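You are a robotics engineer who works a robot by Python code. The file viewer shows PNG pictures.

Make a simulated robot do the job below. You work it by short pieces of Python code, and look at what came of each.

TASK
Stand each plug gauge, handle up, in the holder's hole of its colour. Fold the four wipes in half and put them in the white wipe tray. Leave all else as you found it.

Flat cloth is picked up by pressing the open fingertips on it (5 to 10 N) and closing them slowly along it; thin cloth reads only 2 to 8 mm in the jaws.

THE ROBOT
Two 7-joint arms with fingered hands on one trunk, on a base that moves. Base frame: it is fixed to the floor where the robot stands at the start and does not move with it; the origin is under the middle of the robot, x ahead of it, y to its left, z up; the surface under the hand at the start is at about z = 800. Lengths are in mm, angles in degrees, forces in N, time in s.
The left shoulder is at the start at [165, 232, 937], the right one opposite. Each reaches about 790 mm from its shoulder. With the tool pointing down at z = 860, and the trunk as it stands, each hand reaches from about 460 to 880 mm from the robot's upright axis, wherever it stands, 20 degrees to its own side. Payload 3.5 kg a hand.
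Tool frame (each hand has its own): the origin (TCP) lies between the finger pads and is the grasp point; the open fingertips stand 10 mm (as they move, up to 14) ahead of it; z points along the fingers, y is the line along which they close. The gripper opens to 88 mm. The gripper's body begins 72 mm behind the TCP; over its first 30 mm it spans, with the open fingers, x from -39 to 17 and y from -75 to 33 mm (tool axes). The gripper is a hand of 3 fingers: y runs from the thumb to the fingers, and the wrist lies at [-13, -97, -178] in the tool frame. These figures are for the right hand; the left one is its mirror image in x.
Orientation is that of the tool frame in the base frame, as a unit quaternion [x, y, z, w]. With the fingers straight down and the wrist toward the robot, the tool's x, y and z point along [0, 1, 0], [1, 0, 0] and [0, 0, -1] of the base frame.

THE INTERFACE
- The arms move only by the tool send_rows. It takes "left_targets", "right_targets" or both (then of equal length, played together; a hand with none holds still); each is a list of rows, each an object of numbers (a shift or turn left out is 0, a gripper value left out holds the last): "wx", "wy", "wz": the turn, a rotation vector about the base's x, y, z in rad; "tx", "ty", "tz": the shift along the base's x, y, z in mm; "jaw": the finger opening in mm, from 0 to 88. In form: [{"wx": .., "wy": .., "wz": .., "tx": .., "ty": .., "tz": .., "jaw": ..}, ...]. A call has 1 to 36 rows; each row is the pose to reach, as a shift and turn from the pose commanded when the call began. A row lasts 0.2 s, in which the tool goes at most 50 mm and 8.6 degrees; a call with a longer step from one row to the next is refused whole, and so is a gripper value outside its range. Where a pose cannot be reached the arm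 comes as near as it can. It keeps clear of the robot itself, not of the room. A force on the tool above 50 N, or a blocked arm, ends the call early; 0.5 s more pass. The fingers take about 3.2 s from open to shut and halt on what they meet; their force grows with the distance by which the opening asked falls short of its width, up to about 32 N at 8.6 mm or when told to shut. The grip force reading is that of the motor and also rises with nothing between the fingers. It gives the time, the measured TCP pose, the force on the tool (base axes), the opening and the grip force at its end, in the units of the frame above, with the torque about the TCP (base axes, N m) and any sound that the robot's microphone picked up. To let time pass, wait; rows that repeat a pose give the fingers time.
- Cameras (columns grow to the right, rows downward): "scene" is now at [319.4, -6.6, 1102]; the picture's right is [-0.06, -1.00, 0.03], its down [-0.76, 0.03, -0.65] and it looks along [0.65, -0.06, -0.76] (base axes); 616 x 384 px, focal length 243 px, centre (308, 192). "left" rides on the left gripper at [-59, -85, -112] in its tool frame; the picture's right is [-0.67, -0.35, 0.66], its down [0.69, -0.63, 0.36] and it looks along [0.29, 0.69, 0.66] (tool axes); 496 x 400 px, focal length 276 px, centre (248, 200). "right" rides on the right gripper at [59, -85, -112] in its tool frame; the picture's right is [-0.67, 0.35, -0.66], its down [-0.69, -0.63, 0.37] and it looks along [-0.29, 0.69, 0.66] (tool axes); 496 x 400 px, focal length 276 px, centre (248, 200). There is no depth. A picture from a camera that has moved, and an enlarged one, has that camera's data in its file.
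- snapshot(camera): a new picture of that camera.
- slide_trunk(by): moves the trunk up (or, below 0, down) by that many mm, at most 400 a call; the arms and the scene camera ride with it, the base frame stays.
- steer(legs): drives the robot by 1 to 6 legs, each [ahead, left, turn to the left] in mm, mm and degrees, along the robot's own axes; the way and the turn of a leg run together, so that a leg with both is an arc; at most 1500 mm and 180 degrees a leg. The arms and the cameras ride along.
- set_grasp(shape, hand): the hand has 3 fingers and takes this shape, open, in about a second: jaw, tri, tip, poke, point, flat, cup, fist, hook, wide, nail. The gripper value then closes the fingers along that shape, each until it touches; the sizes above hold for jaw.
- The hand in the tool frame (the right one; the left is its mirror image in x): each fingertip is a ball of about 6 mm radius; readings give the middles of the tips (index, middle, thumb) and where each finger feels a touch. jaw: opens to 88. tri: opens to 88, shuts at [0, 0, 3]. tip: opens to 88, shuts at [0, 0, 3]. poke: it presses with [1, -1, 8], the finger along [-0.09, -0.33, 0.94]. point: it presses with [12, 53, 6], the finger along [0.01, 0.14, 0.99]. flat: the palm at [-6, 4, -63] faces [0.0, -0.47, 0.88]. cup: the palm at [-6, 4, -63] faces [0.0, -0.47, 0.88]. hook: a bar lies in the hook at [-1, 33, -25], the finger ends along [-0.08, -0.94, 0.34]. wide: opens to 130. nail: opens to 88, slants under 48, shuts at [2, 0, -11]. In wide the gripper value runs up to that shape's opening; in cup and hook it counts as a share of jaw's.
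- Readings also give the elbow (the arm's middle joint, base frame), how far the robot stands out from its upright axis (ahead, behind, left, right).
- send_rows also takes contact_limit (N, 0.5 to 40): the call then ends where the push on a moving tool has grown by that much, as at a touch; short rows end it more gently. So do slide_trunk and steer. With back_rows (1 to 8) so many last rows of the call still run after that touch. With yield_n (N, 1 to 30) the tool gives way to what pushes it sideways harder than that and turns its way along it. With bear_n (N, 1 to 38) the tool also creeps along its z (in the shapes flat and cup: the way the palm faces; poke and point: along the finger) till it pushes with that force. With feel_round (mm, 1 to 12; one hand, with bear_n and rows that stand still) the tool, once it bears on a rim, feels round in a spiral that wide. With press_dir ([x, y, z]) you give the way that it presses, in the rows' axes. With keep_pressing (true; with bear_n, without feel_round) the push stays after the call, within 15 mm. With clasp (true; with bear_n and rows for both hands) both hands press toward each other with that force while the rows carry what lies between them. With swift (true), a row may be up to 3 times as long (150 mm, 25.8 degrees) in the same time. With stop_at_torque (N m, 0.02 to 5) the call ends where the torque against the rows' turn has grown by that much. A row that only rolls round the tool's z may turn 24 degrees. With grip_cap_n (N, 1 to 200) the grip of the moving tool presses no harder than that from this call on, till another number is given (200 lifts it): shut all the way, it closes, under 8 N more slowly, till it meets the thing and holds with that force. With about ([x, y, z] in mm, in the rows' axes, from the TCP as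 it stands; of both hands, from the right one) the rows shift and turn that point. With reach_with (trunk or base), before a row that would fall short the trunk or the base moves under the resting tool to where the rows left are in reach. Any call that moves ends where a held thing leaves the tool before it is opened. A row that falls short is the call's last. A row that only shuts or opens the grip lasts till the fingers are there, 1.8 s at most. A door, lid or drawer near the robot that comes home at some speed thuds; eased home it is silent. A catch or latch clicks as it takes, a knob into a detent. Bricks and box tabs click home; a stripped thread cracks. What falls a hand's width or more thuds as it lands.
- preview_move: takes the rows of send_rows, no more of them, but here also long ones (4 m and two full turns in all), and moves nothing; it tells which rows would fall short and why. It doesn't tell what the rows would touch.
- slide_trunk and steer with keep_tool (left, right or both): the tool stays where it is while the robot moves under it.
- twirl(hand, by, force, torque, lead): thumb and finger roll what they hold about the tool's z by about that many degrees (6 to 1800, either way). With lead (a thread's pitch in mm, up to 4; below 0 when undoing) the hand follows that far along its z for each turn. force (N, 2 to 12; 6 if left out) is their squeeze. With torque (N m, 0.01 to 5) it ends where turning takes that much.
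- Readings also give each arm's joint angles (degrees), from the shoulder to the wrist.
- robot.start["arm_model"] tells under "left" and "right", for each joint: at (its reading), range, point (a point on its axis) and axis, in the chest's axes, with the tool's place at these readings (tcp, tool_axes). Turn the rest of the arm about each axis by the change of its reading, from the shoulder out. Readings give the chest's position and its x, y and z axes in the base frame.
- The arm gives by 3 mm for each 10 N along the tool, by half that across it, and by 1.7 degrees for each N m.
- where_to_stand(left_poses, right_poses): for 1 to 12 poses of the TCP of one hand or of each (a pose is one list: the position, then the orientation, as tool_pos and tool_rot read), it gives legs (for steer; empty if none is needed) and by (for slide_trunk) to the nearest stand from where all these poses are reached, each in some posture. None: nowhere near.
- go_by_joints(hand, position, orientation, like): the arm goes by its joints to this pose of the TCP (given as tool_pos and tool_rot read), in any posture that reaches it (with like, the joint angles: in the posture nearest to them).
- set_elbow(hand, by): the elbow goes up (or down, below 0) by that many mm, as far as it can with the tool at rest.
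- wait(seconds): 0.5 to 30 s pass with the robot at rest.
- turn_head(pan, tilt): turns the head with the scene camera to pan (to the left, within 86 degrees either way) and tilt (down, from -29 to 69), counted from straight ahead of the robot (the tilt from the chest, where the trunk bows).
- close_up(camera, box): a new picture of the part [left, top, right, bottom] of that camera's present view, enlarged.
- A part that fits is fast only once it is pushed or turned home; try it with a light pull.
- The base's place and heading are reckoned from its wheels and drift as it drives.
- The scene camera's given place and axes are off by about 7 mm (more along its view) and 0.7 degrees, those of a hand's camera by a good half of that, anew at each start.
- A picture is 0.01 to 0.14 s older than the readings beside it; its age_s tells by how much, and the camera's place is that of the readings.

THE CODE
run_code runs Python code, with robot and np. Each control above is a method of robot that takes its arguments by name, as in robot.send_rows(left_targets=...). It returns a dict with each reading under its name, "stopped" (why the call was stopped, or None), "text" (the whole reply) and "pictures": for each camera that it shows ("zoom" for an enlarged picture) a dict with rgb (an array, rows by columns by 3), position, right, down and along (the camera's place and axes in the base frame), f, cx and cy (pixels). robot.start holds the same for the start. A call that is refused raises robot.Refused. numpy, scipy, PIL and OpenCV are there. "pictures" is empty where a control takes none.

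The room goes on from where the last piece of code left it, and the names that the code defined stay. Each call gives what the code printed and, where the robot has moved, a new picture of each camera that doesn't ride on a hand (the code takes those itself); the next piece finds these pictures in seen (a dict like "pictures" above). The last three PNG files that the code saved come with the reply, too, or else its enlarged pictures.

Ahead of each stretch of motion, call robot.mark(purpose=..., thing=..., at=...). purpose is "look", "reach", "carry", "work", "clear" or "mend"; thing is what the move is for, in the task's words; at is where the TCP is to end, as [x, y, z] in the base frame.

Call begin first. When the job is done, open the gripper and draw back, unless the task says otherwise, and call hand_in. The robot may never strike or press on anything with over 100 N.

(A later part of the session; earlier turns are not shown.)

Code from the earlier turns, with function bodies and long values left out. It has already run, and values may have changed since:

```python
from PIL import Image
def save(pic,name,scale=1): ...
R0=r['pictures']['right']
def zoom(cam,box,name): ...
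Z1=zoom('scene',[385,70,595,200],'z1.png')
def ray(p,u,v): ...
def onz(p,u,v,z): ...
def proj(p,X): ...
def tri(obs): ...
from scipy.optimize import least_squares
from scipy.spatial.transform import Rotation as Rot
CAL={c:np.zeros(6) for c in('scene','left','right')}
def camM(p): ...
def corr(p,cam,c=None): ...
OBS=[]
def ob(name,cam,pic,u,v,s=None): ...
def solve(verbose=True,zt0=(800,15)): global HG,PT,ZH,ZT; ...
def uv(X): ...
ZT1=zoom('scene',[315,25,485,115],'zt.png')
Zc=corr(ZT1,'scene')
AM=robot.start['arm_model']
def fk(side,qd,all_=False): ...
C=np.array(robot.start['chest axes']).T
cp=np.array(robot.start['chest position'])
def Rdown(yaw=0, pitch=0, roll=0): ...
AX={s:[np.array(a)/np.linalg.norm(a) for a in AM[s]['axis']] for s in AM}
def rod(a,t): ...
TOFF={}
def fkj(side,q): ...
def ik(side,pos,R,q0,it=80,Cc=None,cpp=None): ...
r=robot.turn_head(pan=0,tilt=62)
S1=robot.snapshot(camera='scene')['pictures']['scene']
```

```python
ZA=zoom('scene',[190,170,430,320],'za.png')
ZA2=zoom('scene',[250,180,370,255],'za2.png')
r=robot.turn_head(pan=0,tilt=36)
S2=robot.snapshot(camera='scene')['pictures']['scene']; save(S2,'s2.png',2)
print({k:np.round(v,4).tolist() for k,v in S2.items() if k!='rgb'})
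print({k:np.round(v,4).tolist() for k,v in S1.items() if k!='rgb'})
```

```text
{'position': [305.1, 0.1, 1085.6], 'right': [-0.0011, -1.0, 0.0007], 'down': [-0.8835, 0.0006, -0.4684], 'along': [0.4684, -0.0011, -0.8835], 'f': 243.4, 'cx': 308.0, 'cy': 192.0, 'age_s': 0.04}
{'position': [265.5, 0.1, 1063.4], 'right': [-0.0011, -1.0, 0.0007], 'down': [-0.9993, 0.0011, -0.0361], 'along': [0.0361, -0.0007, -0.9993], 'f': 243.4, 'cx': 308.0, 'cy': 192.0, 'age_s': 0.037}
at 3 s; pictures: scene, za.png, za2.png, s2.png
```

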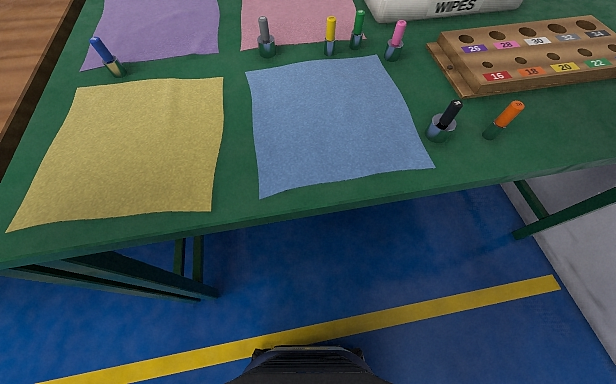

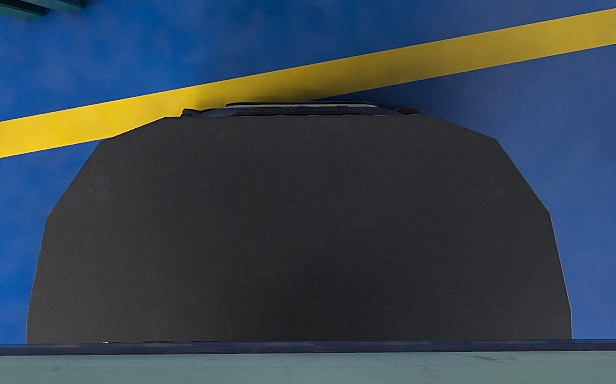

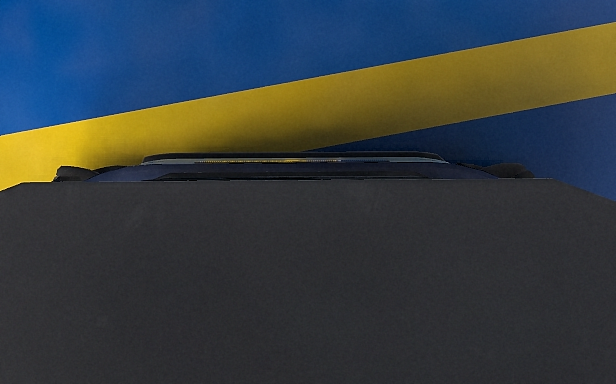

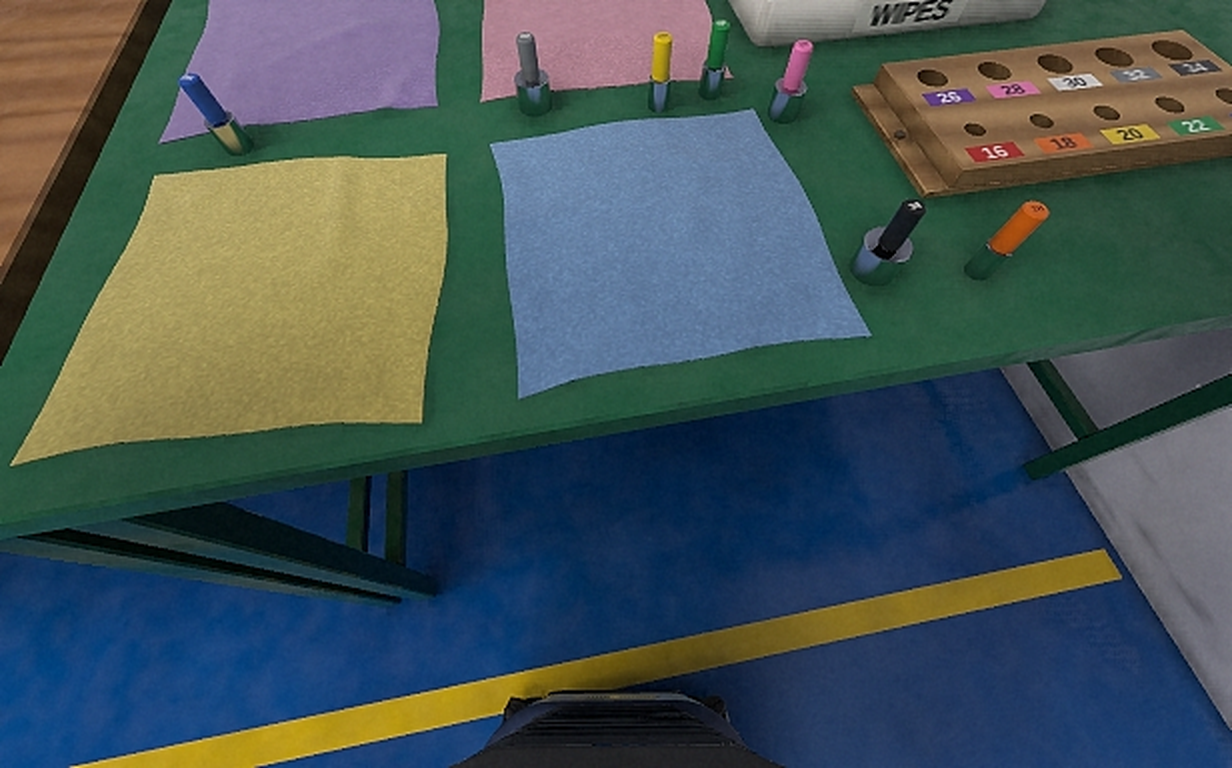

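```python
ZB=zoom('scene',[215,290,405,384],'zb.png')
S1c=corr(S1,'scene');S2c=corr(S2,'scene')
print('leg foot',uv(onz(S1c,446/2,343/2,0)),uv(onz(S2c,438/2,593/2,0)),tri([(S1c,446/2,343/2),(S2c,438/2,593/2)]))
print('right foot',uv(onz(S1c,1042/2,232/2,0)),uv(onz(S2c,1030/2,477/2,0)))
print('line end',tri([(S1c,1094/2,331/2),(S2c,1121/2,578/2)]))
def lineint(a,b):
    (o1,d1),(o2,d2)=a,b
    t=np.linalg.solve(np.array([[d1[0],-d2[0]],[d1[2],-d2[2]]]),[o2[0]-o1[0],o2[2]-o1[2]]);return o1+t[0]*d1
print('base front',lineint(ray(S1c,308,420/2),ray(S2c,308,691/2)))
print('dark top',lineint(ray(S1c,308,429/2),ray(S2c,308,746/2)))
o,d=ray(S1c,308,306/1);print('chest ray',o,d)
```

```text
leg foot [458.9 286.6   0. ] [458.2 283.9   0. ] (array([398.9, 355.7,  18.5]), [1.3, 1.3])
right foot [  461.1 -1056.7     0. ] [  456.8 -1059.6     0. ]
line end (array([  418.3, -1058.3,     6.6]), [0.2, 0.2])
base front [233.4  -7.8  92. ]
dark top [250.1  -4.9 707.4]
chest ray [ 270.3   -3.3 1065.1] [-0.4 -0.  -0.9]
at 3 s; pictures: zb.png
```

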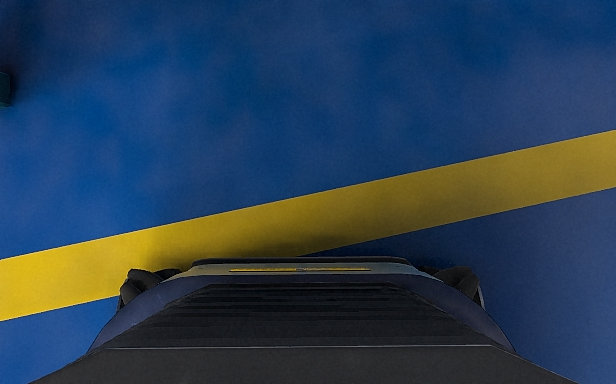

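```python
print(tri([(corr(ZA2,'scene'),22,182),(corr(ZB,'scene'),104,349)]),tri([(corr(ZA2,'scene'),552,179),(corr(ZB,'scene'),505,347)]))
print('edge lower',[ (z,uv(onz(S1c,300,143/2,z))[0].round()) for z in (750,760,770)], uv(onz(S1c,300,118/2,800)))
from scipy.ndimage import map_coordinates,gaussian_filter
def fit_circle(P,r0=None):
    P=np.array(P);c=P.mean(0);r=np.linalg.norm(P-c,axis=1).mean()
    if r0 is None:
        s=least_squares(lambda x:np.linalg.norm(P-x[:2],axis=1)-x[2],np.r_[c,r],loss='cauchy',f_scale=0.3);return s.x[:2],s.x[2],s.fun
    s=least_squares(lambda x:np.linalg.norm(P-x[:2],axis=1)-r0,c,loss='cauchy',f_scale=0.3);return s.x,r0,s.fun
def projN(p,X):
    M=np.array([p['right'],p['down'],p['along']]);a=(np.asarray(X,float)-p['position'])@M.T
    return np.stack([p['cx']+p['f']*a[...,0]/a[...,2],p['cy']+p['f']*a[...,1]/a[...,2]],-1)
def samp(img,uvs): return map_coordinates(img,[uvs[...,1]-0.5,uvs[...,0]-0.5],order=1,mode='nearest')
def fit_hole(pc,X,r,win=4,fixr=False,n=48):
    g=gaussian_filter(np.log(pc['rgb'].astype(float)[...,0]+8),0.8);c=np.array(X[:2],float)
    for it in range(3):
        a=np.linspace(0,2*np.pi,n,endpoint=False);rs=np.arange(r-win,r+win,0.1)
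        W=np.stack([c[0]+np.outer(np.cos(a),rs),c[1]+np.outer(np.sin(a),rs),np.full((n,len(rs)),X[2])],-1)
        I=samp(g,projN(pc,W));D=np.gradient(gaussian_filter(I,(0,2)),axis=1);k=D.argmax(1)
        P=W[np.arange(n),k,:2];c,rr,e=fit_circle(P,r if fixr else None)
        if not fixr:r=rr
        win=max(1.5,win/2)
    return c,rr,np.mean(np.abs(e)<0.5)
Z1c=corr(Z1,'scene')
for d in range(16,35,2): print(d,fit_hole(Z1c,PT['h%d'%d],d/2+1))
```

```text
(array([248.3,  76.9, 692.8]), [0.2, 0.2]) (array([248.4, -82.8, 697.6]), [2.9, 2.9])
edge lower [(750, np.float64(435.0)), (760, np.float64(429.0)), (770, np.float64(424.0))] [421.6 -72.6 800. ]
16 (array([ 690.5, -312.5]), np.float64(8.642882633872672), np.float64(0.9791666666666666))
18 (array([ 701.5, -374. ]), np.float64(9.615725112396346), np.float64(0.9791666666666666))
20 (array([ 712.5, -435.6]), np.float64(10.638254563155018), np.float64(0.9583333333333334))
22 (array([ 723.5, -497.2]), np.float64(11.650840851950473), np.float64(0.8958333333333334))
24 (array([ 734.6, -558.9]), np.float64(12.64175281431654), np.float64(0.8541666666666666))
26 (array([ 764.7, -299.4]), np.float64(13.619182674255082), np.float64(0.9583333333333334))
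28 (array([ 775.6, -360.9]), np.float64(14.645567376039764), np.float64(0.9166666666666666))
30 (array([ 786.8, -422.4]), np.float64(15.627930499109384), np.float64(0.8958333333333334))
32 (array([ 797.8, -484.2]), np.float64(16.67361533597894), np.float64(0.8958333333333334))
34 (array([ 809. , -545.8]), np.float64(17.685993152317952), np.float64(0.875))
at 3 s; pictures: none, as the robot has not moved
```

```python
import time
U={n:uv(PT[n]) for n in PT}
def torob(P,st):
    h=np.radians(st[2]);d=np.array(P[:2])-st[:2]
    return np.array([d[0]*np.cos(h)+d[1]*np.sin(h),-d[0]*np.sin(h)+d[1]*np.cos(h),P[2]])
def reachinfo(side,P,yaw,pitch=0,q0=None):
    q=np.array(AM[side]['at'] if q0 is None else q0,float)
    q,e,m,el=ik(side,P,Rdown(yaw,pitch),q,it=50)
    return q,e,m
def evalstand(side,st,names,yaws,pitch=0):
    out=[]
    for n in names:
        P=torob([U[n][0],U[n][1],850],np.array(st,float));best=[]
        for y in yaws:
            q,e,m=reachinfo(side,P,y,pitch); best.append(f'{m:3.0f}' if e<1.5 else f'({min(e,99):2.0f})')
        print(' ',n,P[:2].round(),' '.join(f'{b:>4}' for b in best))
t=time.time()
for st in [(20,-250,0),(0,-330,10),(-20,-300,10)]:
    print('right',st,'yaws',(-45,-30,-15,0,15)); evalstand('right',st,['g18','g34','g28','g22','g20','g32','h18','h34','h28','h22','h20','h32'],(-45,-30,-15,0,15))
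for st in [(185,-100,-30),(185,-130,-30),(185,-60,-40)]:
    print('left',st,'yaws',(-45,-30,-15,0,15,30,45,60)); evalstand('left',st,['g24','g16','g30','g26','h24','h16','h30','h26'],(-45,-30,-15,0,15,30,45,60))
print(time.time()-t)
```

```text
right (20, -250, 0) yaws (-45, -30, -15, 0, 15)
  g18 [ 478. -126.]   14    9    5    2    2
  g34 [495. -48.]   20   22   17   14   12
  g28 [690. -46.]   28   29   31   33   29
  g22 [734.  13.]   25   32   32   34   21
  g20 [723.  68.] (99)   28   32   33   23
  g32 [745. 183.] (99) (99) (99) (99) (99)
  h18 [ 604. -242.]   28   28   26   26   16
  h34 [ 679. -430.]   32   30   14 (25) (99)
  h28 [ 680. -243.]   31   33   36   26    8
  h22 [ 604. -367.]   23   29   28   11 (40)
  h20 [ 604. -305.]   25   27   27   23    3
  h32 [ 679. -368.]   30   34   24    6 (64)
right (0, -330, 10) yaws (-45, -30, -15, 0, 15)
  g18 [ 483. -132.]   14    9    5    3    2
  g34 [513. -58.]   21   22   19   16   14
  g28 [705. -89.]   29   31   32   35   23
  g22 [759. -39.]   30   34   34   29   14
  g20 [758.  16.] (52)   27   34   28   14
  g32 [799. 126.] (99) (99) (99) (99) (99)
  h18 [ 587. -268.]   25   23   22   22   12
  h34 [ 628. -466.]   28   27   11 (40) (99)
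  h28 [ 661. -282.]   29   31   36   23    3
  h22 [ 564. -391.]   21   23   24    8 (54)
  h20 [ 576. -330.]   22   22   22   19 ( 4)
  h32 [ 639. -405.]   27   33   21    2 (80)
right (-20, -300, 10) yaws (-45, -30, -15, 0, 15)
  g18 [ 497. -165.]   13    8    5    4    4
  g34 [527. -91.]   22   22   18   15   14
  g28 [ 719. -122.]   31   32   34   34   17
  g22 [773. -72.]   31   35   36   25    8
  g20 [772. -17.] (10)   30   35   25   10
  g32 [814.  93.] (99) (99) (99) (88) (99)
  h18 [ 601. -301.]   25   27   26   23    4
  h34 [ 642. -499.]   32   22    4 (72) (99)
  h28 [ 676. -315.]   30   32   32   16 (21)
  h22 [ 579. -424.]   23   30   20    1 (85)
  h20 [ 590. -363.]   22   27   27   13 (33)
  h32 [ 653. -438.]   29   30   15 (23) (99)
left (185, -100, -30) yaws (-45, -30, -15, 0, 15, 30, 45, 60)
  g24 [341. 546.] (14) (44) (74) (99) (99) (99) (88) (55)
  g16 [597. 719.] (99) (99) (99) (99)   24   40   46   47
  g30 [646. 679.] (99) (99) (99) (18)   26   39   44   43
  g26 [698. 591.] (99) (99) (16)   32   45   50   52   48
  h24 [ 671. -283.] (99) (99) (99) (99) (99) (99) (99) (99)
  h16 [546. -66.]   37   36   37   38   25   16   10    2
  h30 [ 673. -136.]   39   39   38   35   30   18 (60) (99)
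  h26 [611. -28.]   48   45   45   47   36   24   16    8
left (185, -130, -30) yaws (-45, -30, -15, 0, 15, 30, 45, 60)
  g24 [326. 572.] (14) (48) (81) (99) (99) (99) (99) (83)
  g16 [582. 745.] (99) (99) (99) (99) (44)   29   39   41
  g30 [631. 704.] (99) (99) (70) (67) ( 6)   31   38   38
  g26 [683. 617.] (99) (67) (99)   25   41   48   50   48
  h24 [ 656. -257.] (19) (15) (99) (99) (99) (99) (99) (99)
  h16 [531. -40.]   31   29   30   33   23   14    8    1
  h30 [ 658. -111.]   45   45   45   42   39   32   21 (74)
  h26 [596.  -2.]   41   39   38   40   34   22   14    7
left (185, -60, -40) yaws (-45, -30, -15, 0, 15, 30, 45, 60)
  g24 [267. 567.] (75) (99) (99) (99) (99) (99) (99) (99)
  g16 [489. 781.] (99) (99) (99) (30)   14   24   33   34
  g30 [544. 750.] (99) (99) (99) (45)   25   34   40   42
  g26 [611. 672.] (99) (99) (43)   33   39   46   47   50
  h24 [ 736. -193.] (99) (99) (99) (60) (99) (99) (99) (99)
  h16 [574.  -1.]   36   34   33   35   30   19   12    5
  h30 [712. -48.]   49   50   50   48   44   39   22 (89)
  h26 [632.  48.]   47   43   41   42   43   28   18   11
4.7941200733184814
at 3 s; pictures: none, as the robot has not moved
```

```python
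STATE=dict(robot.start)
def upd(r):
    global STATE
    if 'time' in r: STATE={k:v for k,v in r.items() if k not in('pictures',)}
    return r
def pose(side): return np.array(STATE[side+'_tool_pos'],float),Rot.from_quat(STATE[side+'_tool_rot']).as_matrix()
def row(p0,R0,p,R,jaw=None):
    w=Rot.from_matrix(R@R0.T).as_rotvec();d=np.array(p)-p0
    r=dict(tx=float(d[0]),ty=float(d[1]),tz=float(d[2]),wx=float(w[0]),wy=float(w[1]),wz=float(w[2]))
    if jaw is not None:r['jaw']=float(jaw)
    return r
def prev(side,poses):
    p0,R0_=pose(side)
    r=robot.preview_move(**{side+'_targets':[row(p0,R0_,p,R) for p,R in poses]})
    return r['text'].split('\n')[0]
upd(r) if 'time' in r else None
upd(robot.start)
def P3(n,st,z): return torob([U[n][0],U[n][1],z],np.array(st,float))
for st in [(0,-180,0),(20,-220,0)]:
  for yaw in(-20,-35):
    print(st,yaw)
    for d in(18,34,28,22,20,32):
        g,h='g%d'%d,'h%d'%d
        print('  ',d,prev('right',[(P3(g,st,920),Rdown(yaw)),(P3(g,st,846),Rdown(yaw)),(P3(g,st,930),Rdown(yaw)),(P3(h,st,930),Rdown(yaw)),(P3(h,st,850),Rdown(yaw))])[:230])
```

```text
(0, -180, 0) -20
   18 every row is in reach
   34 right hand would fall short: row 4 (row 4: joint 7 at its end (1 is at the shoulder); short by 9.0 mm and 0.0 degrees; another posture of the arm reaches the last pose; with reach_with the robot looks for a place from which the ro
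   28 every row is in reach
   22 every row is in reach
   20 every row is in reach
   32 right hand would fall short: row 1, 2, 3, 4 (row 1: the arm is stretched; short by 67.0 mm and 3.0 degrees; another posture of the arm reaches the last pose; with reach_with the robot looks for a place from which the rows are in r
(0, -180, 0) -35
   18 every row is in reach
   34 every row is in reach
   28 every row is in reach
   22 every row is in reach
   20 every row is in reach
   32 right hand would fall short: row 1, 2, 3, 4 (row 1: the arm would meet the robot's body; short by 85.0 mm and 7.0 degrees; another posture of the arm reaches the last pose; with reach_with the robot looks for a place from which th
(20, -220, 0) -20
   18 every row is in reach
   34 every row is in reach
   28 every row is in reach
   22 every row is in reach
   20 every row is in reach
   32 right hand would fall short: row 1, 2, 3, 4 (row 1: the arm would meet the robot's body; short by 82.0 mm and 4.0 degrees; another posture of the arm reaches the last pose; with reach_with the robot looks for a place from which th
(20, -220, 0) -35
   18 every row is in reach
   34 every row is in reach
   28 every row is in reach
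   22 every row is in reach
   20 right hand would fall short: row 1, 3 (row 1: the arm would meet the robot's body; short by 6.0 mm and 1.0 degrees; another posture of the arm reaches the last pose; with reach_with the robot looks for a place from which the rows 
   32 right hand would fall short: row 1, 2, 3, 4 (row 1: the arm would meet the robot's body; short by 100.0 mm and 8.0 degrees; another posture of the arm reaches the last pose; with reach_with the robot looks for a place from which t
at 3 s; pictures: scene
```

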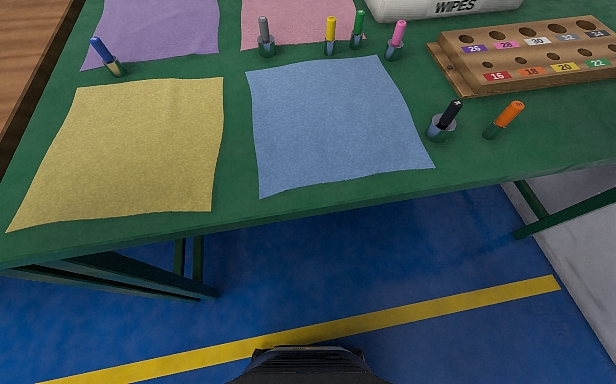

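```python
def seq(side,st,d,yg,yh,pitch=0,pre=[]):
    g,h='g%d'%d,'h%d'%d;L=list(pre)
    if yg is not None:L+=[(P3(g,st,915),Rdown(yg,pitch)),(P3(g,st,846),Rdown(yg,pitch)),(P3(g,st,925),Rdown(yg,pitch))]
    if yh is not None:L+=[(P3(h,st,925),Rdown(yh,pitch)),(P3(h,st,850),Rdown(yh,pitch))]
    t=prev(side,L); print('  ',side,st,d,yg,yh,t.replace('hand would fall short','').split('; with reach_with')[0][:200])
st0=(0,0,-10.2)
for d,yg,yh in[(18,-20,-20),(28,-10,-20),(20,10,-25),(22,0,-35),(22,0,-45),(34,-20,None)]: seq('right',st0,d,yg,yh)
seq('left',st0,24,0,None);seq('left',st0,32,-20,None)
for st in[(200,-170,-30),(200,-150,-25),(200,-200,-30)]:
    seq('right',st,34,None,-10)
    for d,yg,yh in[(24,None,-45),(24,None,-30),(24,60,None),(24,30,None),(32,10,-30),(26,35,-10),(30,45,-20),(16,45,-10)]: seq('left',st,d,yg,yh)
```

```text
right (0, 0, -10.2) 18 -20 -20 every row is in reach
   right (0, 0, -10.2) 28 -10 -20 every row is in reach
   right (0, 0, -10.2) 20 10 -25 every row is in reach
   right (0, 0, -10.2) 22 0 -35 every row is in reach
   right (0, 0, -10.2) 22 0 -45 every row is in reach
   right (0, 0, -10.2) 34 -20 None every row is in reach
   left (0, 0, -10.2) 24 0 None every row is in reach
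   left (0, 0, -10.2) 32 -20 None every row is in reach
   right (200, -170, -30) 34 None -10 every row is in reach
   left (200, -170, -30) 24 None -45 left : row 1, 2 (row 1: the arm would meet the robot's body; short by 28.0 mm and 2.0 degrees; no clear posture reaches the last pose from here; it does with the base 100.0 mm ahead and 0.0 to the lef
   left (200, -170, -30) 24 None -30 left : row 1, 2 (row 1: the arm would meet the robot's body; short by 37.0 mm and 2.0 degrees; no clear posture reaches the last pose from here; it does with the base 100.0 mm ahead and 0.0 to the lef
   left (200, -170, -30) 24 60 None every row is in reach
   left (200, -170, -30) 24 30 None every row is in reach
   left (200, -170, -30) 32 10 -30 every row is in reach
   left (200, -170, -30) 26 35 -10 every row is in reach
   left (200, -170, -30) 30 45 -20 every row is in reach
   left (200, -170, -30) 16 45 -10 left : row 3 (row 3: the arm is stretched; short by 10.0 mm and 0.0 degrees; another posture of the arm reaches the last pose
   right (200, -150, -25) 34 None -10 every row is in reach
   left (200, -150, -25) 24 None -45 left : row 1, 2 (row 1: the arm would meet the robot's body; short by 97.0 mm and 8.0 degrees; no clear posture reaches the last pose from here; it does with the base 0.0 mm ahead and -100.0 to the le
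   left (200, -150, -25) 24 None -30 left : row 1, 2 (row 1: the arm would meet the other arm; short by 133.0 mm and 7.0 degrees; no clear posture reaches the last pose from here; it does with the base 0.0 mm ahead and -100.0 to the left
   left (200, -150, -25) 24 60 None every row is in reach
   left (200, -150, -25) 24 30 None every row is in reach
   left (200, -150, -25) 32 10 -30 left : row 4, 5 (row 4: the arm would meet the robot's body; short by 29.0 mm and 2.0 degrees; no clear posture reaches the last pose from here; it does with the base 100.0 mm ahead and 0.0 to the lef
   left (200, -150, -25) 26 35 -10 every row is in reach
   left (200, -150, -25) 30 45 -20 every row is in reach
   left (200, -150, -25) 16 45 -10 every row is in reach
   right (200, -200, -30) 34 None -10 every row is in reach
   left (200, -200, -30) 24 None -45 every row is in reach
   left (200, -200, -30) 24 None -30 every row is in reach
   left (200, -200, -30) 24 60 None every row is in reach
   left (200, -200, -30) 24 30 None every row is in reach
   left (200, -200, -30) 32 10 -30 every row is in reach
   left (200, -200, -30) 26 35 -10 every row is in reach
   left (200, -200, -30) 30 45 -20 left : row 1, 3 (row 1: the arm is stretched; short by 11.0 mm and 1.0 degrees; another posture of the arm reaches the last pose
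   left (200, -200, -30) 16 45 -10 left : row 1, 2, 3 (row 1: the arm is stretched; short by 20.0 mm and 2.0 degrees; another posture of the arm reaches the last pose
at 3 s; pictures: scene
```

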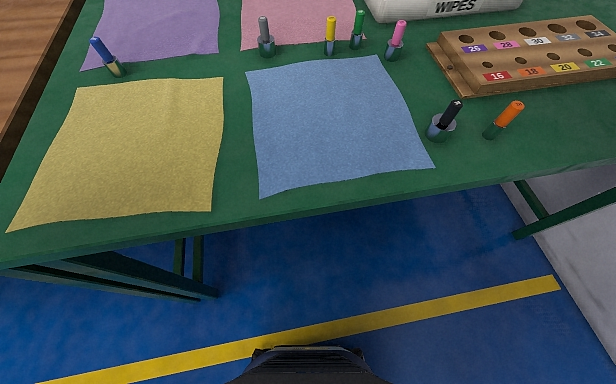

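```python
robot.mark(purpose='look',thing='holder and plug gauges',at=[540.7,-214.2,1018.2])
r=upd(robot.turn_head(pan=-18,tilt=20))
from PIL import ImageDraw
def zoomat(cam,X,half_mm=60,name=None,base=None):
    base=base or robot.snapshot(camera=cam)['pictures'][cam]
    pc=corr(base,cam);c=projN(pc,X);dist=np.dot(np.array(X)-pc['position'],pc['along'])
    H,W=base['rgb'].shape[:2];hh=max(half_mm*base['f']/dist,H/12);hw=hh*W/H
    hh=min(hh,H/2);hw=min(hw,W/2)
    cx=np.clip(c[0],hw,W-hw);cy=np.clip(c[1],hh,H-hh)
    z=robot.close_up(camera=cam,box=[float(cx-hw),float(cy-hh),float(cx+hw),float(cy+hh)])['pictures']['zoom']
    if name: save(z,name)
    return z
def frame(ax):
    ax=ax/np.linalg.norm(ax);e1=np.cross(ax,[0,1,0]);e1/=np.linalg.norm(e1);return e1,np.cross(ax,e1),ax
def circ(c,ax,r,n=48):
    e1,e2,_=frame(np.array(ax,float));a=np.linspace(0,2*np.pi,n+1);return np.array(c)+r*(np.outer(np.cos(a),e1)+np.outer(np.sin(a),e2))
GD=dict(rh=8.0,H=62.0,Hs=28.0)
def gauge_lines(top,d,ax=(0,0,1)):
    ax=np.array(ax,float);top=np.array(top,float)
    return [circ(top-ax*0.8,ax,GD['rh']),circ(top-ax*(GD['H']-GD['Hs']),ax,GD['rh']),circ(top-ax*(GD['H']-GD['Hs']),ax,d/2),circ(top-ax*GD['H'],ax,d/2)]
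def overlay(pc,lines,scale=2,pts=(),col=(255,255,0)):
    im=Image.fromarray(pc['rgb'].astype('uint8'));im=im.resize((im.width*scale,im.height*scale),Image.BICUBIC);D=ImageDraw.Draw(im)
    for L in lines:
        q=projN(pc,L)*scale
        for a in q: D.point(tuple(a),fill=col);D.point((a[0]+1,a[1]),fill=col)
    for p in pts:
        a=np.array(p)*scale;D.ellipse([a[0]-1.5,a[1]-1.5,a[0]+1.5,a[1]+1.5],fill=(255,0,255))
    return im
def tile(ims,name,cols=2):
    w=max(i.width for i in ims);h=max(i.height for i in ims);rows=(len(ims)+cols-1)//cols
    T=Image.new('RGB',(w*min(cols,len(ims)),h*rows))
    for k,i in enumerate(ims):T.paste(i,((k%cols)*w,(k//cols)*h))
    T.save(name)
S3=robot.snapshot(camera='scene')['pictures']['scene']
ZG={}
for d in(18,34,28,20): ZG[d]=zoomat('scene',PT['g%d'%d]-[0,0,31],45,base=S3)
tile([overlay(corr(ZG[d],'scene'),gauge_lines(PT['g%d'%d],d),1) for d in ZG],'t.png')
```

```text
at 4 s; pictures: scene, t.png
```

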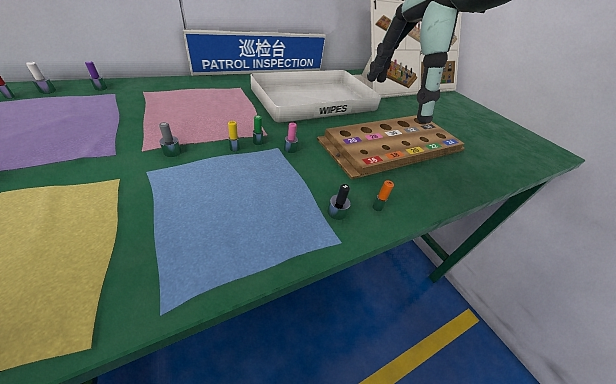

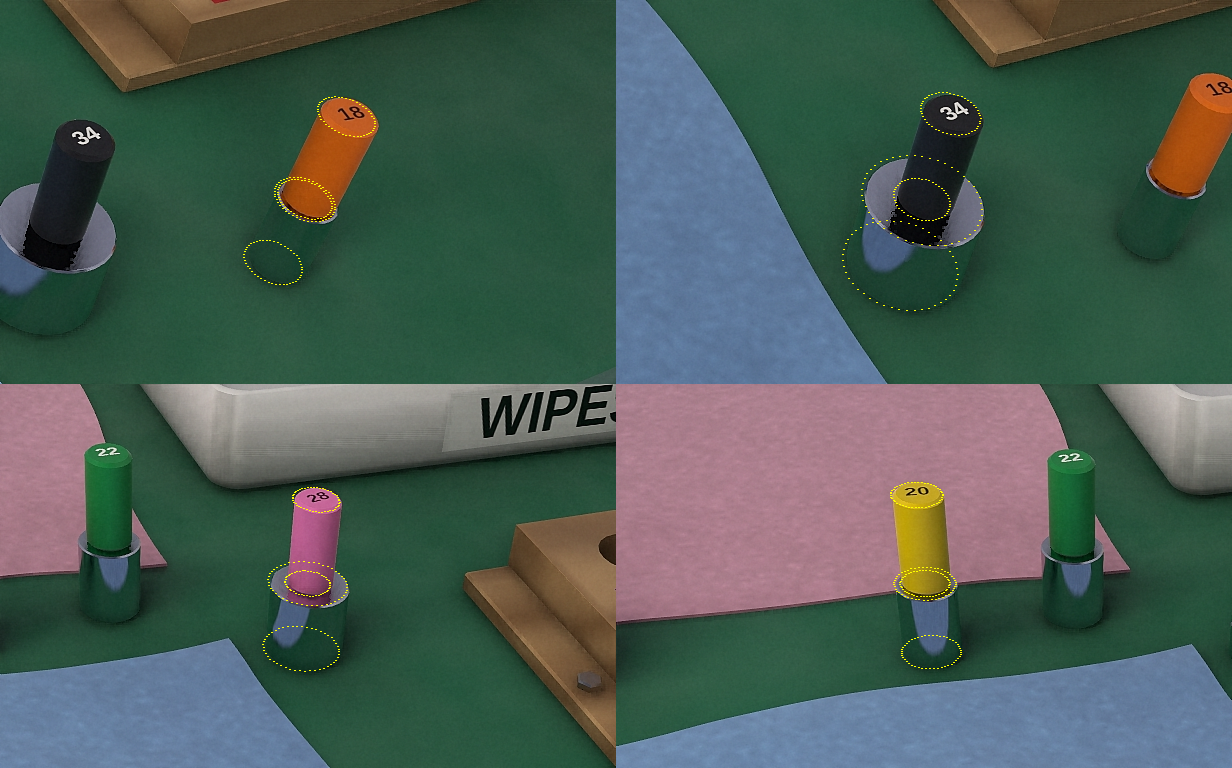

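```python
GD.update(Hs=27.0)
def sil(pc,top,ax,d,parts):
    # returns 3D points and outward 3D normals of visible outline
    top=np.array(top,float);ax=np.array(ax,float);ax/=np.linalg.norm(ax);o=pc['position']
    v=o-top;v-=ax*(v@ax);D=np.linalg.norm(v);e1=v/D;e2=np.cross(ax,e1);P=[];N=[];T=[]
    rh=GD['rh'];Lh=GD['H']-GD['Hs']
    def side(r,hs,tag):
        a=np.arccos(r/D)
        for s in(1,-1):
            n=e1*np.cos(a)+s*e2*np.sin(a)
            for h in hs:P.append(top-ax*h+r*n);T.append(ax);N.append(tag)
    def arc(r,h,a0,a1,n,tag):
        for a in np.radians(np.linspace(a0,a1,n)):
            P.append(top-ax*h+r*(e1*np.cos(a)+e2*np.sin(a)));T.append(-e1*np.sin(a)+e2*np.cos(a));N.append(tag)
    if 'hs' in parts: side(rh,np.linspace(3,Lh-8,10),'hs')
    if 'top' in parts: arc(rh-0.5,0.3,120,240,12,'top')
    if 'col' in parts:
        arc(d/2-0.2,Lh+0.3,-100,100,20,'col')
    if 'ss' in parts: side(d/2,np.linspace(Lh+3,GD['H']-3,8),'ss')
    if 'bot' in parts: arc(d/2-0.3,GD['H']-0.7,-70,70,14,'bot')
    return np.array(P),np.array(T),N
def edges(pc,P,T,win_mm,G):
    q=projN(pc,P);t=projN(pc,P+T*0.5)-q;t/=np.linalg.norm(t,axis=1)[:,None];n=np.c_[-t[:,1],t[:,0]]
    sc=pc['f']/np.dot(P.mean(0)-pc['position'],pc['along']);s=np.linspace(-win_mm*sc,win_mm*sc,61)
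    W=q[:,None]+s[None,:,None]*n[:,None]
    I=np.stack([sum(samp(G[...,k],W+t[:,None]*o*sc) for o in(-.5,0,.5))/3 for k in range(3)],-1)
    g=np.linalg.norm(np.gradient(I,axis=1),axis=2)*np.exp(-0.5*(s/(win_mm*sc*0.9))**2)
    k=g.argmax(1);return q+s[k][:,None]*n,n,sc
def fit_gauge(pc,top,d,ax=(0,0,1),parts=('hs','top','col'),wins=(3.5,2,1.2),mask=None):
    G=gaussian_filter(np.sqrt(pc['rgb'].astype(float)),(1,1,0));top=np.array(top,float)
    for w in wins:
        P,T,N=sil(pc,top,ax,d,parts);E,n,sc=edges(pc,P,T,w,G)
        H,W=G.shape[:2];ok=(E[:,0]>2)&(E[:,0]<W-2)&(E[:,1]>2)&(E[:,1]<H-2)
        if mask is not None: ok&=mask(E,N)
        f=lambda x:(((projN(pc,P+[x[0],x[1],0])-E)*n).sum(1)/sc)[ok]
        s=least_squares(f,[0,0],loss='cauchy',f_scale=0.3);top[:2]+=s.x
    return top,float(np.mean(np.abs(s.fun)<0.4)),E[ok]
def obs_gauge(cam,z,d,X=None,add=True,**k):
    pc=corr(z,cam);t,q,E=fit_gauge(pc,PT['g%d'%d] if X is None else X,d,**k);u=projN(pc,t)
    if add and q>0.5: ob('g%d'%d,cam,z,*u,s=0.2*z['f']/260)
    print('g',d,cam,t,'dev',t-PT['g%d'%d],'q',round(q,2));return overlay(pc,gauge_lines(t,d),1,E)
def obs_hole(cam,z,d,add=True,qmin=0.7,off=(0,0,0),win=4):
    pc=corr(z,cam);X=PT['h%d'%d]+off;c,r,q=fit_hole(pc,X,d/2+0.62,fixr=True,win=win);t=np.r_[c,X[2]];u=projN(pc,t)
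    H,W=z['rgb'].shape[:2]
    if add and q>qmin and 5<u[0]<W-5 and 5<u[1]<H-5: ob('h%d'%d,cam,z,*u,s=0.2*z['f']/260)
    print('h',d,cam,t,'dev',t-X,'q',round(q,2));return t
for d in(22,32): ZG[d]=zoomat('scene',PT['g%d'%d]-[0,0,31],45,base=S3)
ims=[obs_gauge('scene',ZG[d],d) for d in ZG]
ZH3=zoomat('scene',(PT['h20']+PT['h30'])/2,80,base=S3)
for d in range(16,35,2):
    if d!=34: obs_hole('scene',ZH3,d)
# replace hand-picked points by fitted ones in the first pictures
OBS[:]=[o for o in OBS if not(o[0][0]=='h' and o[2]['f']==Z1['f'] and o[1]=='scene' and np.allclose(o[2]['position'],Z1['position']))]
for d in range(16,35,2): obs_hole('scene',Z1,d)
tile(ims,'t.png',3)
solve()
```

```text
g 18 scene [ 556.3 -282.9  861.7] dev [-0.4 -1.3  0. ] q 0.88
g 34 scene [ 559.1 -203.1  861.7] dev [-0.8 -0.8  0. ] q 0.9
g 28 scene [ 750.4 -166.2  861.7] dev [-0.4 -1.   0. ] q 0.98
g 20 scene [763.9 -48.5 861.8] dev [ 0.1 -0.7  0. ] q 0.83
g 22 scene [ 783.9 -100.2  861.7] dev [-0.3 -0.4  0. ] q 0.83
g 32 scene [764.4  69.6 861.8] dev [-0.7  0.   0. ] q 0.9
h 16 scene [ 689.9 -312.8  826. ] dev [-0.9 -0.3  0. ] q 1.0
h 18 scene [ 700.9 -374.3  826. ] dev [-0.8 -0.4  0. ] q 1.0
h 20 scene [ 711.9 -436.   826. ] dev [-0.8 -0.5  0. ] q 1.0
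h 22 scene [ 723.  -497.6  826. ] dev [-0.3 -0.4  0. ] q 1.0
h 24 scene [ 734.  -559.3  826. ] dev [-1.3  0.1  0. ] q 1.0
h 26 scene [ 764.1 -299.7  826. ] dev [-1.1 -0.5  0. ] q 0.71
h 28 scene [ 775.1 -361.2  826. ] dev [-1.2 -0.3  0. ] q 1.0
h 30 scene [ 786.1 -422.8  826. ] dev [-0.5 -0.8  0. ] q 1.0
h 32 scene [ 797.3 -484.4  826. ] dev [-0.3 -0.5  0. ] q 1.0
h 16 scene [ 690.5 -312.5  826. ] dev [-0.3 -0.   0. ] q 0.98
h 18 scene [ 701.5 -373.9  826. ] dev [-0.2  0.   0. ] q 0.98
h 20 scene [ 712.5 -435.5  826. ] dev [-0.2 -0.1  0. ] q 0.96
h 22 scene [ 723.5 -497.2  826. ] dev [0.3 0.  0. ] q 0.94
h 24 scene [ 734.6 -558.9  826. ] dev [-0.7  0.6  0. ] q 0.88
h 26 scene [ 764.7 -299.4  826. ] dev [-0.6 -0.2  0. ] q 0.96
h 28 scene [ 775.6 -360.9  826. ] dev [-0.8  0.1  0. ] q 0.92
h 30 scene [ 786.8 -422.4  826. ] dev [ 0.2 -0.4  0. ] q 0.92
h 32 scene [ 797.8 -484.2  826. ] dev [ 0.2 -0.2  0. ] q 0.85
h 34 scene [ 809.  -545.8  826. ] dev [ 0.5 -0.7  0. ] q 0.85
scene [1.74, -4.08, -2.99, 0.02, 0.33, 0.45]
left [-0.97, 1.43, 6.41, -0.21, -0.13, -0.09]
right [-1.15, 1.62, -7.11, -0.04, -0.25, 0.45]
zt,hg,zh [799.7  62.5 826.4] [5.4 1.1 5.2] rms 0.3710791793891258
c_blue_fl [708.5 107.9 801.1] [5.2 2.3 5.3]
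c_blue_fr [ 757.4 -138.2  801.4] [6.  2.9 5.4]
c_blue_nl [450.1  60.3 801.2] [2.6 1.9 5.5]
c_blue_nr [ 497.5 -185.8  801.2] [2.9 3.  5.4]
c_pink_fl [1037.2  157.4  801.2] [9.8 3.4 5.5]
c_pink_fr [1069.2  -91.8  801.1] [10.4  3.2  5.4]
c_pink_nl [771.4 123.8 801.3] [6.1 2.5 5.4]
c_pink_nr [ 809.6 -125.   801. ] [6.7 2.9 5.4]
c_pur_fl [970.7 461.6 801.2] [8.9 6.5 5.5]
c_pur_fr [1023.4  216.3  801.3] [9.5 3.8 5.4]
c_pur_nl [712.8 409.4 801.2] [5.5 5.3 5.4]
c_pur_nr [764.8 165.4 801.2] [6.  2.8 5.4]
c_yel_fl [669.4 395.5 801.1] [4.9 5.1 5.4]
c_yel_fr [695.3 145.9 801.4] [5.2 2.5 5.4]
c_yel_nr [433.  120.8 801.2] [2.4 2.2 5.5]
g16 [1007.4  409.7  862.2] [9.2 5.8 4.7]
g18 [ 554.7 -280.8  862.2] [3.5 4.  4.7]
g20 [763.4 -47.4 862.2] [5.9 2.2 4.7]
g22 [783.4 -99.3 862.2] [6.2 2.6 4.7]
g24 [706.6 334.1 862.1] [5.1 4.3 4.7]
g26 [1058.6  254.1  862.2] [9.9 4.1 4.7]
g28 [ 749.6 -165.   862.2] [5.8 3.  4.7]
g30 [1039.8  354.9  862.2] [9.6 5.2 4.7]
g32 [764.5  70.7 862.3] [5.8 2.1 4.7]
g34 [ 558.2 -201.4  862.1] [3.5 3.1 4.7]
h16 [ 688.7 -311.8  826.4] [5.3 4.6 5.2]
h18 [ 699.4 -373.2  826.4] [5.5 5.4 5.2]
h20 [ 710.2 -434.8  826.4] [5.7 6.2 5.2]
h22 [ 720.8 -496.4  826.4] [5.9 7.1 5.2]
h24 [ 731.9 -558.2  826.4] [6.1 7.9 5.2]
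h26 [ 763.  -298.8  826.4] [6.3 4.6 5.2]
h28 [ 773.8 -360.4  826.4] [6.5 5.4 5.2]
h30 [ 784.6 -422.   826.4] [6.7 6.2 5.2]
h32 [ 795.5 -483.7  826.4] [6.9 7.  5.2]
h34 [ 806.4 -545.4  826.4] [7.1 7.9 5.2]
screw [ 707.1 -261.7  809.7] [5.6 4.1 5.6]
at 4 s; pictures: t.png
```

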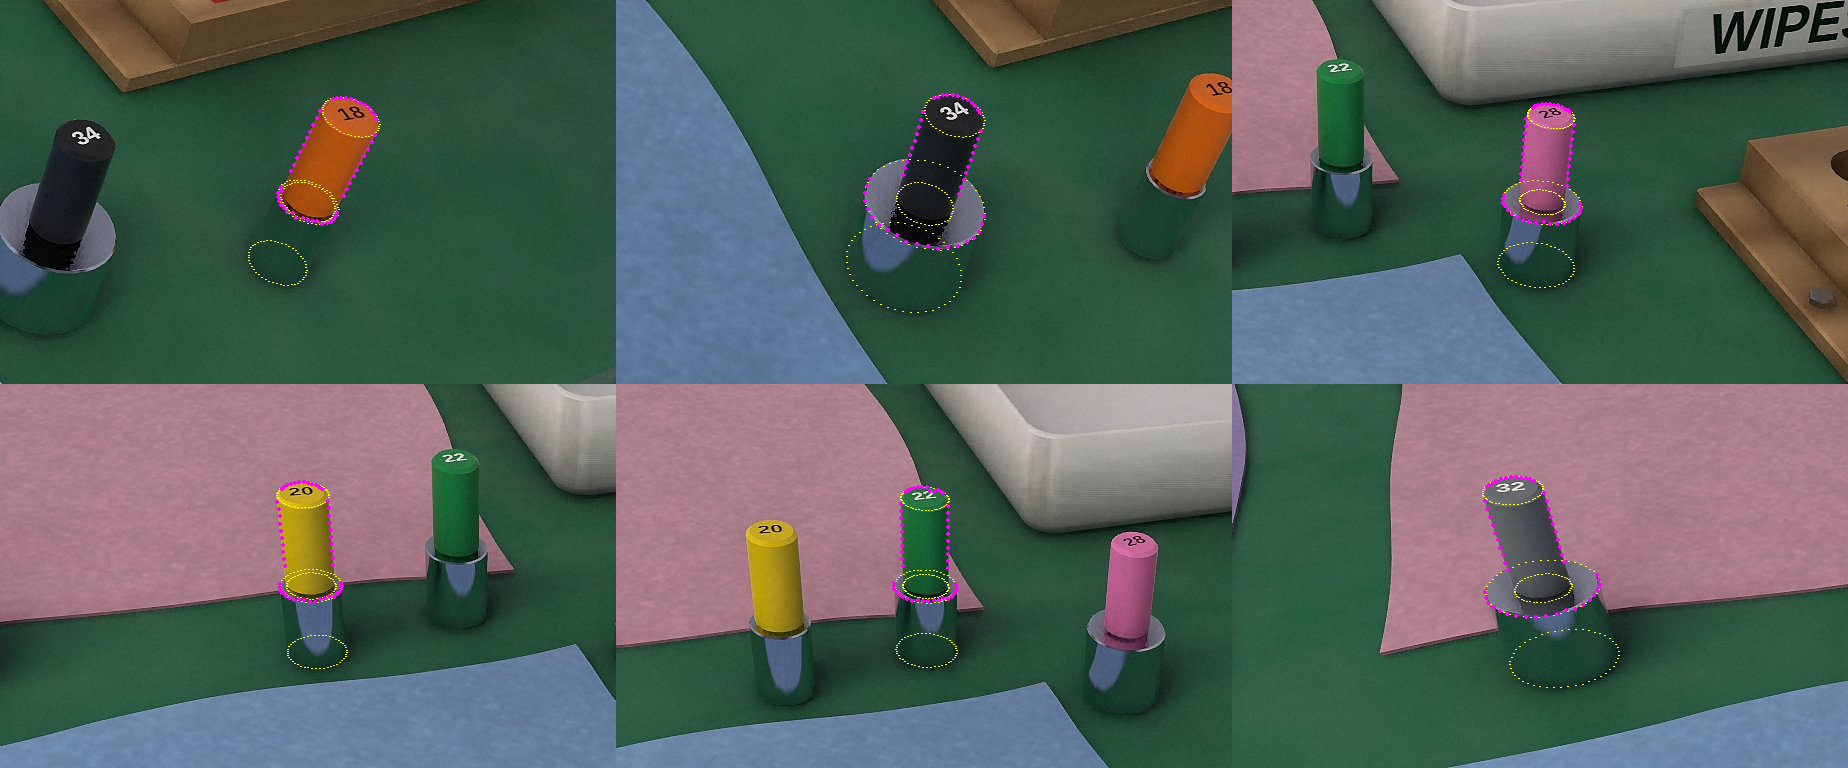

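```python
from scipy.spatial.transform import Slerp
def dense(p0,R0_,j0,wps,rad=40):
    # wps: list of (pos,R or None,jaw or None); rounded polyline, sampled densely
    Ps=[np.array(p0,float)];Rs=[R0_];Js=[j0]
    for p,R,j in wps:
        Ps.append(np.array(p,float));Rs.append(Rs[-1] if R is None else R);Js.append(Js[-1] if j is None else j)
    n=len(Ps);V=np.array([np.r_[Ps[i],Rot.from_matrix(Rs[i]@R0_.T).as_rotvec(),Js[i]] for i in range(n)])
    L=[max(np.linalg.norm(Ps[i+1]-Ps[i]),1e-6) for i in range(n-1)];out=[];cur=V[0];K=40
    for i in range(1,n):
        if i<n-1:
            a=V[i]+(V[i-1]-V[i])*min(0.5,rad/L[i-1]);b=V[i]+(V[i+1]-V[i])*min(0.5,rad/L[i])
            out+=[cur+(a-cur)*t for t in np.linspace(0,1,K,endpoint=False)]
            out+=[(1-t)**2*a+2*t*(1-t)*V[i]+t*t*b for t in np.linspace(0,1,K,endpoint=False)];cur=b
        else: out+=[cur+(V[i]-cur)*t for t in np.linspace(0,1,K+1)]
    return np.array(out)
JAW={'left':88,'right':88}
def plan(wp,v=42,w=7.0,rad=40,ease=2.5,jv=6.5,start=None):
    D={s:dense(*(start[s] if start else pose(s)),JAW[s],wp[s],rad) for s in wp}
    ds=0
    for s,A in D.items():
        d=np.diff(A,axis=0);ds=np.maximum(ds,np.maximum(np.linalg.norm(d[:,:3],axis=1)/v,np.degrees(np.linalg.norm(d[:,3:6],axis=1))/w))
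    S_=np.r_[0,np.cumsum(ds+1e-9)];tot=S_[-1]
    jt=max(np.abs(np.diff(A[:,6])).sum() for A in D.values())/jv
    e=min(ease,max(tot,1));N=int(np.ceil(max(tot+e,jt,1)));t=np.linspace(0,N,N*20+1)
    vel=np.minimum(1,np.minimum(t/e,(N-t)/e));sc=np.r_[0,np.cumsum((vel[1:]+vel[:-1])/2)];sc=sc/sc[-1]*tot;sk=sc[20::20]
    rows={}
    for s,A in D.items():
        p0=A[0,:3];B=np.stack([np.interp(sk,S_,A[:,k]) for k in range(7)],1)
        rows[s+'_targets']=[dict(tx=float(b[0]-p0[0]),ty=float(b[1]-p0[1]),tz=float(b[2]-p0[2]),wx=float(b[3]),wy=float(b[4]),wz=float(b[5]),**({'jaw':float(np.clip(b[6],0,88))} if np.ptp(A[:,6])>0 else {})) for b in B]
    return rows,{s:A[-1,6] for s,A in D.items()}
def brief(r,sides=('left','right')):
    o=f"t={r['time']} stopped={r['stopped']}"
    for s in sides:
        Rm=Rot.from_quat(r[s+'_tool_rot']).as_matrix()
        o+=f"\n {s}: pos {r[s+'_tool_pos']} z-axis {np.round(Rm[:,2],3).tolist()} yaw {np.degrees(np.arctan2(Rm[1,1],Rm[0,1])):.1f} F {r[s+'_contact_force']} T {r[s+'_torque']} w {r[s+'_gripper_width']} gf {r[s+'_finger_force']} tips {r[s+'_fingertips']} q {r[s+'_joint angles']}"
    std=('tool_pos','tool_rot','contact_force','torque','gripper_width','finger_force','shape','fingertips','joint angles','elbow')
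    for k,v in r.items():
        if k in('text','pictures','time','stopped','stands out','chest axes','head pan, tilt','trunk travel left (down, up)') or any(k==s+'_'+x for s in('left','right') for x in std):continue
        o+=f"\n {k}: {v}"
    print(o)
def go(left=None,right=None,check=True,hold=0,quiet=False,pk={},**kw):
    wp={s:w for s,w in(('left',left),('right',right)) if w}
    rows,J=plan(wp,**pk)
    for k in rows: rows[k]+=[dict(rows[k][-1])]*hold
    if check:
        t=robot.preview_move(**rows)['text']
        if 'fall short' in t: print('NOT MOVED:',t); raise RuntimeError('short')
    r=upd(robot.send_rows(**rows,**kw));JAW.update(J)
    if not quiet: print('rows',len(list(rows.values())[0]),end=' ');brief(r,list(wp))
    return r
def snap(cam): return robot.snapshot(camera=cam)['pictures'][cam]
g=PT['g18'];tgt=[g[0],g[1],888]
robot.mark(purpose='reach',thing='orange plug gauge 18',at=[g[0],g[1],846])
r=go(right=[([g[0],g[1],930],Rdown(-20),50),(tgt,None,44)])
R1=snap('right');save(R1,'r1.png',2)
RG=zoomat('right',g-[0,0,31],45,base=R1)
obs_gauge('right',RG,18,add=False).save('t.png')
```

```text
rows 7 t=6.5 stopped=None
 right: pos [553.1, -280.8, 890.1] z-axis [0.0, 0.003, -1.0] yaw -20.2 F [1.2, 1.1, 0.4] T [-0.2, 0.24, 0.21] w 43.2 gf 0.1 tips [[5.5, 28.1, 3.7], [-9.3, 28.1, 2.8], [0.0, -27.8, 3.1]] q [141.1, 95.9, -94.7, 126.1, -132.0, 100.2, -131.0]
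 right joints allow a turn about the tool's z of: [310.0, -40.0]
 robot x, y, heading: [-0.1, -1.0, 0.3]
 chest position: [105.2, -0.0, 935.2]
g 18 right [ 554.2 -281.9  862.2] dev [-0.5 -1.1  0. ] q 0.9
at 7 s; pictures: scene, r1.png, t.png
```

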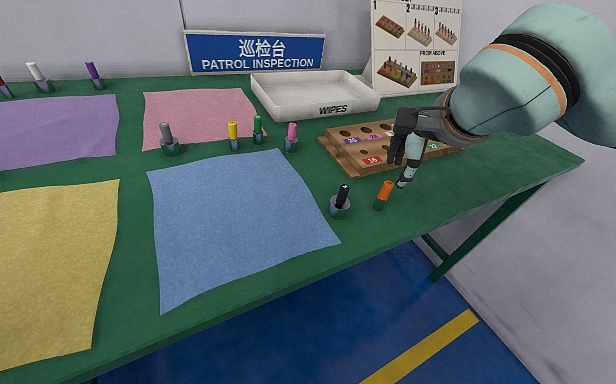

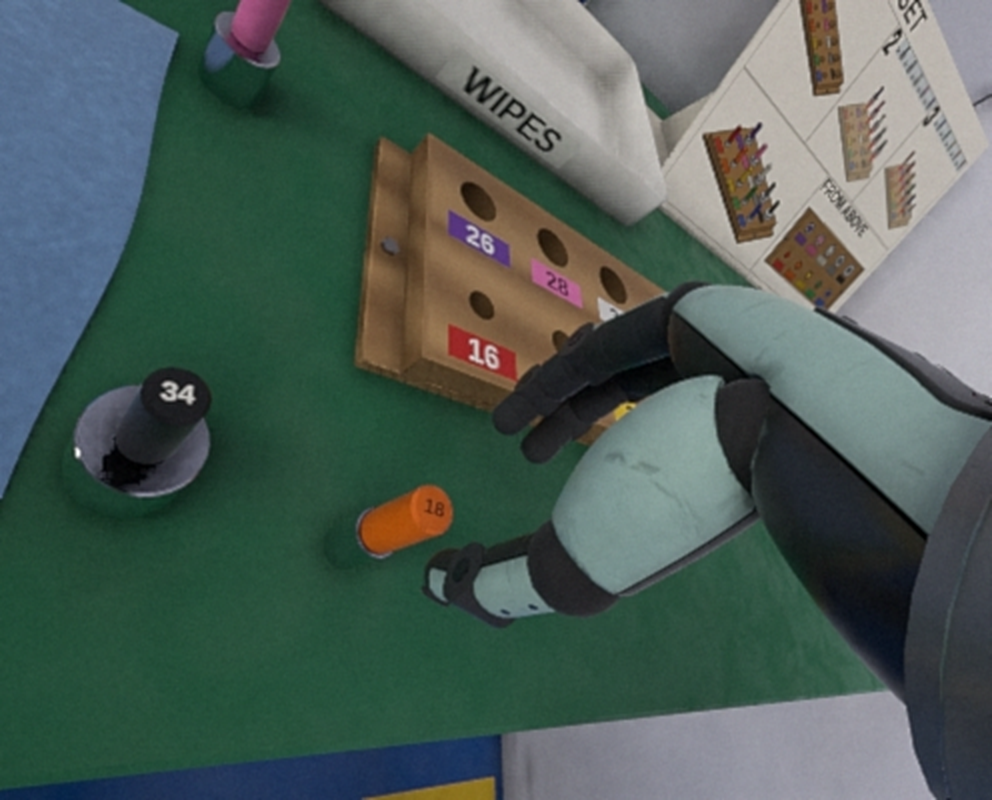

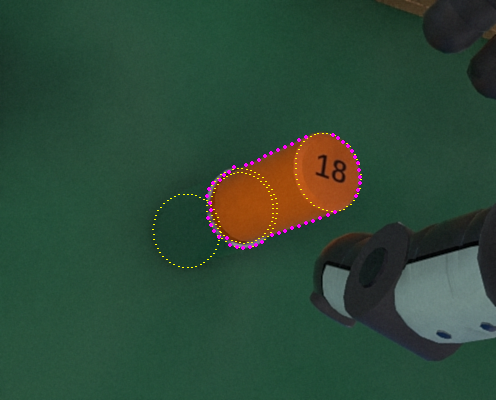

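```python
rs=robot.snapshot(camera='right');print(rs.keys()); R1=rs['pictures']['right'];print(R1['position'])
p,Rm=pose('right');print(Rm.T@(R1['position']-p))
ims=[]
for d in(18,34): ims.append(obs_gauge('right',zoomat('right',PT['g%d'%d]-[0,0,31],45,base=R1),d))
RH=zoomat('right',(PT['h16']+PT['h28'])/2,90,base=R1)
for d in(16,26,28,30): obs_hole('right',RH,d)
ob('c_blue_fr','right',R1,179/2,34/2);ob('screw','right',R1,390/2,245/2)
solve(False);print(CAL,ZT,HG,ZH,PT['g18'],PT['h18'])
def sph(pc,X,r):
    return circ(X,np.array(X)-pc['position'],r,24)
tips=[p+Rm@np.array(t) for t in STATE['right_fingertips']]
z=zoomat('right',p,50,base=R1);ims.append(overlay(corr(z,'right'),[sph(corr(z,'right'),t,6) for t in tips],1))
z=zoomat('scene',p,50);ims.append(overlay(corr(z,'scene'),[sph(corr(z,'scene'),t,6) for t in tips],1))
tile(ims,'t.png',2)
zoom('scene',[345,0,495,95],'card.png');
```

```text
dict_keys(['stopped', 'text', 'taken', 'pictures'])
[ 492.5 -196.5 1002.3]
[  58.5  -86.  -112. ]
g 18 right [ 554.2 -281.9  862.2] dev [-0.5 -1.   0. ] q 0.9
g 34 right [ 557.7 -201.9  862.1] dev [-0.4 -0.4  0. ] q 0.9
h 16 right [ 688.7 -312.8  826.4] dev [ 0. -1.  0.] q 1.0
h 26 right [ 763.5 -300.   826.4] dev [ 0.5 -1.2  0. ] q 1.0
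h 28 right [ 774.4 -361.9  826.4] dev [ 0.6 -1.5  0. ] q 1.0
h 30 right [ 785.2 -423.9  826.4] dev [ 0.6 -1.9  0. ] q 0.96
{'scene': array([ 1.7, -3.9, -3.8, -0. ,  0.4,  0.5]), 'left': array([ 0.1,  1.1,  4.9, -0.2, -0. , -0.1]), 'right': array([-2.4,  1.7, -9. , -0.1, -0.3,  0.4])} 802.5508930761548 62.04305595046311 828.7516069077966 [ 551.8 -278.8  864.6] [ 695.6 -370.8  828.8]
at 7 s; pictures: t.png, card.png
```

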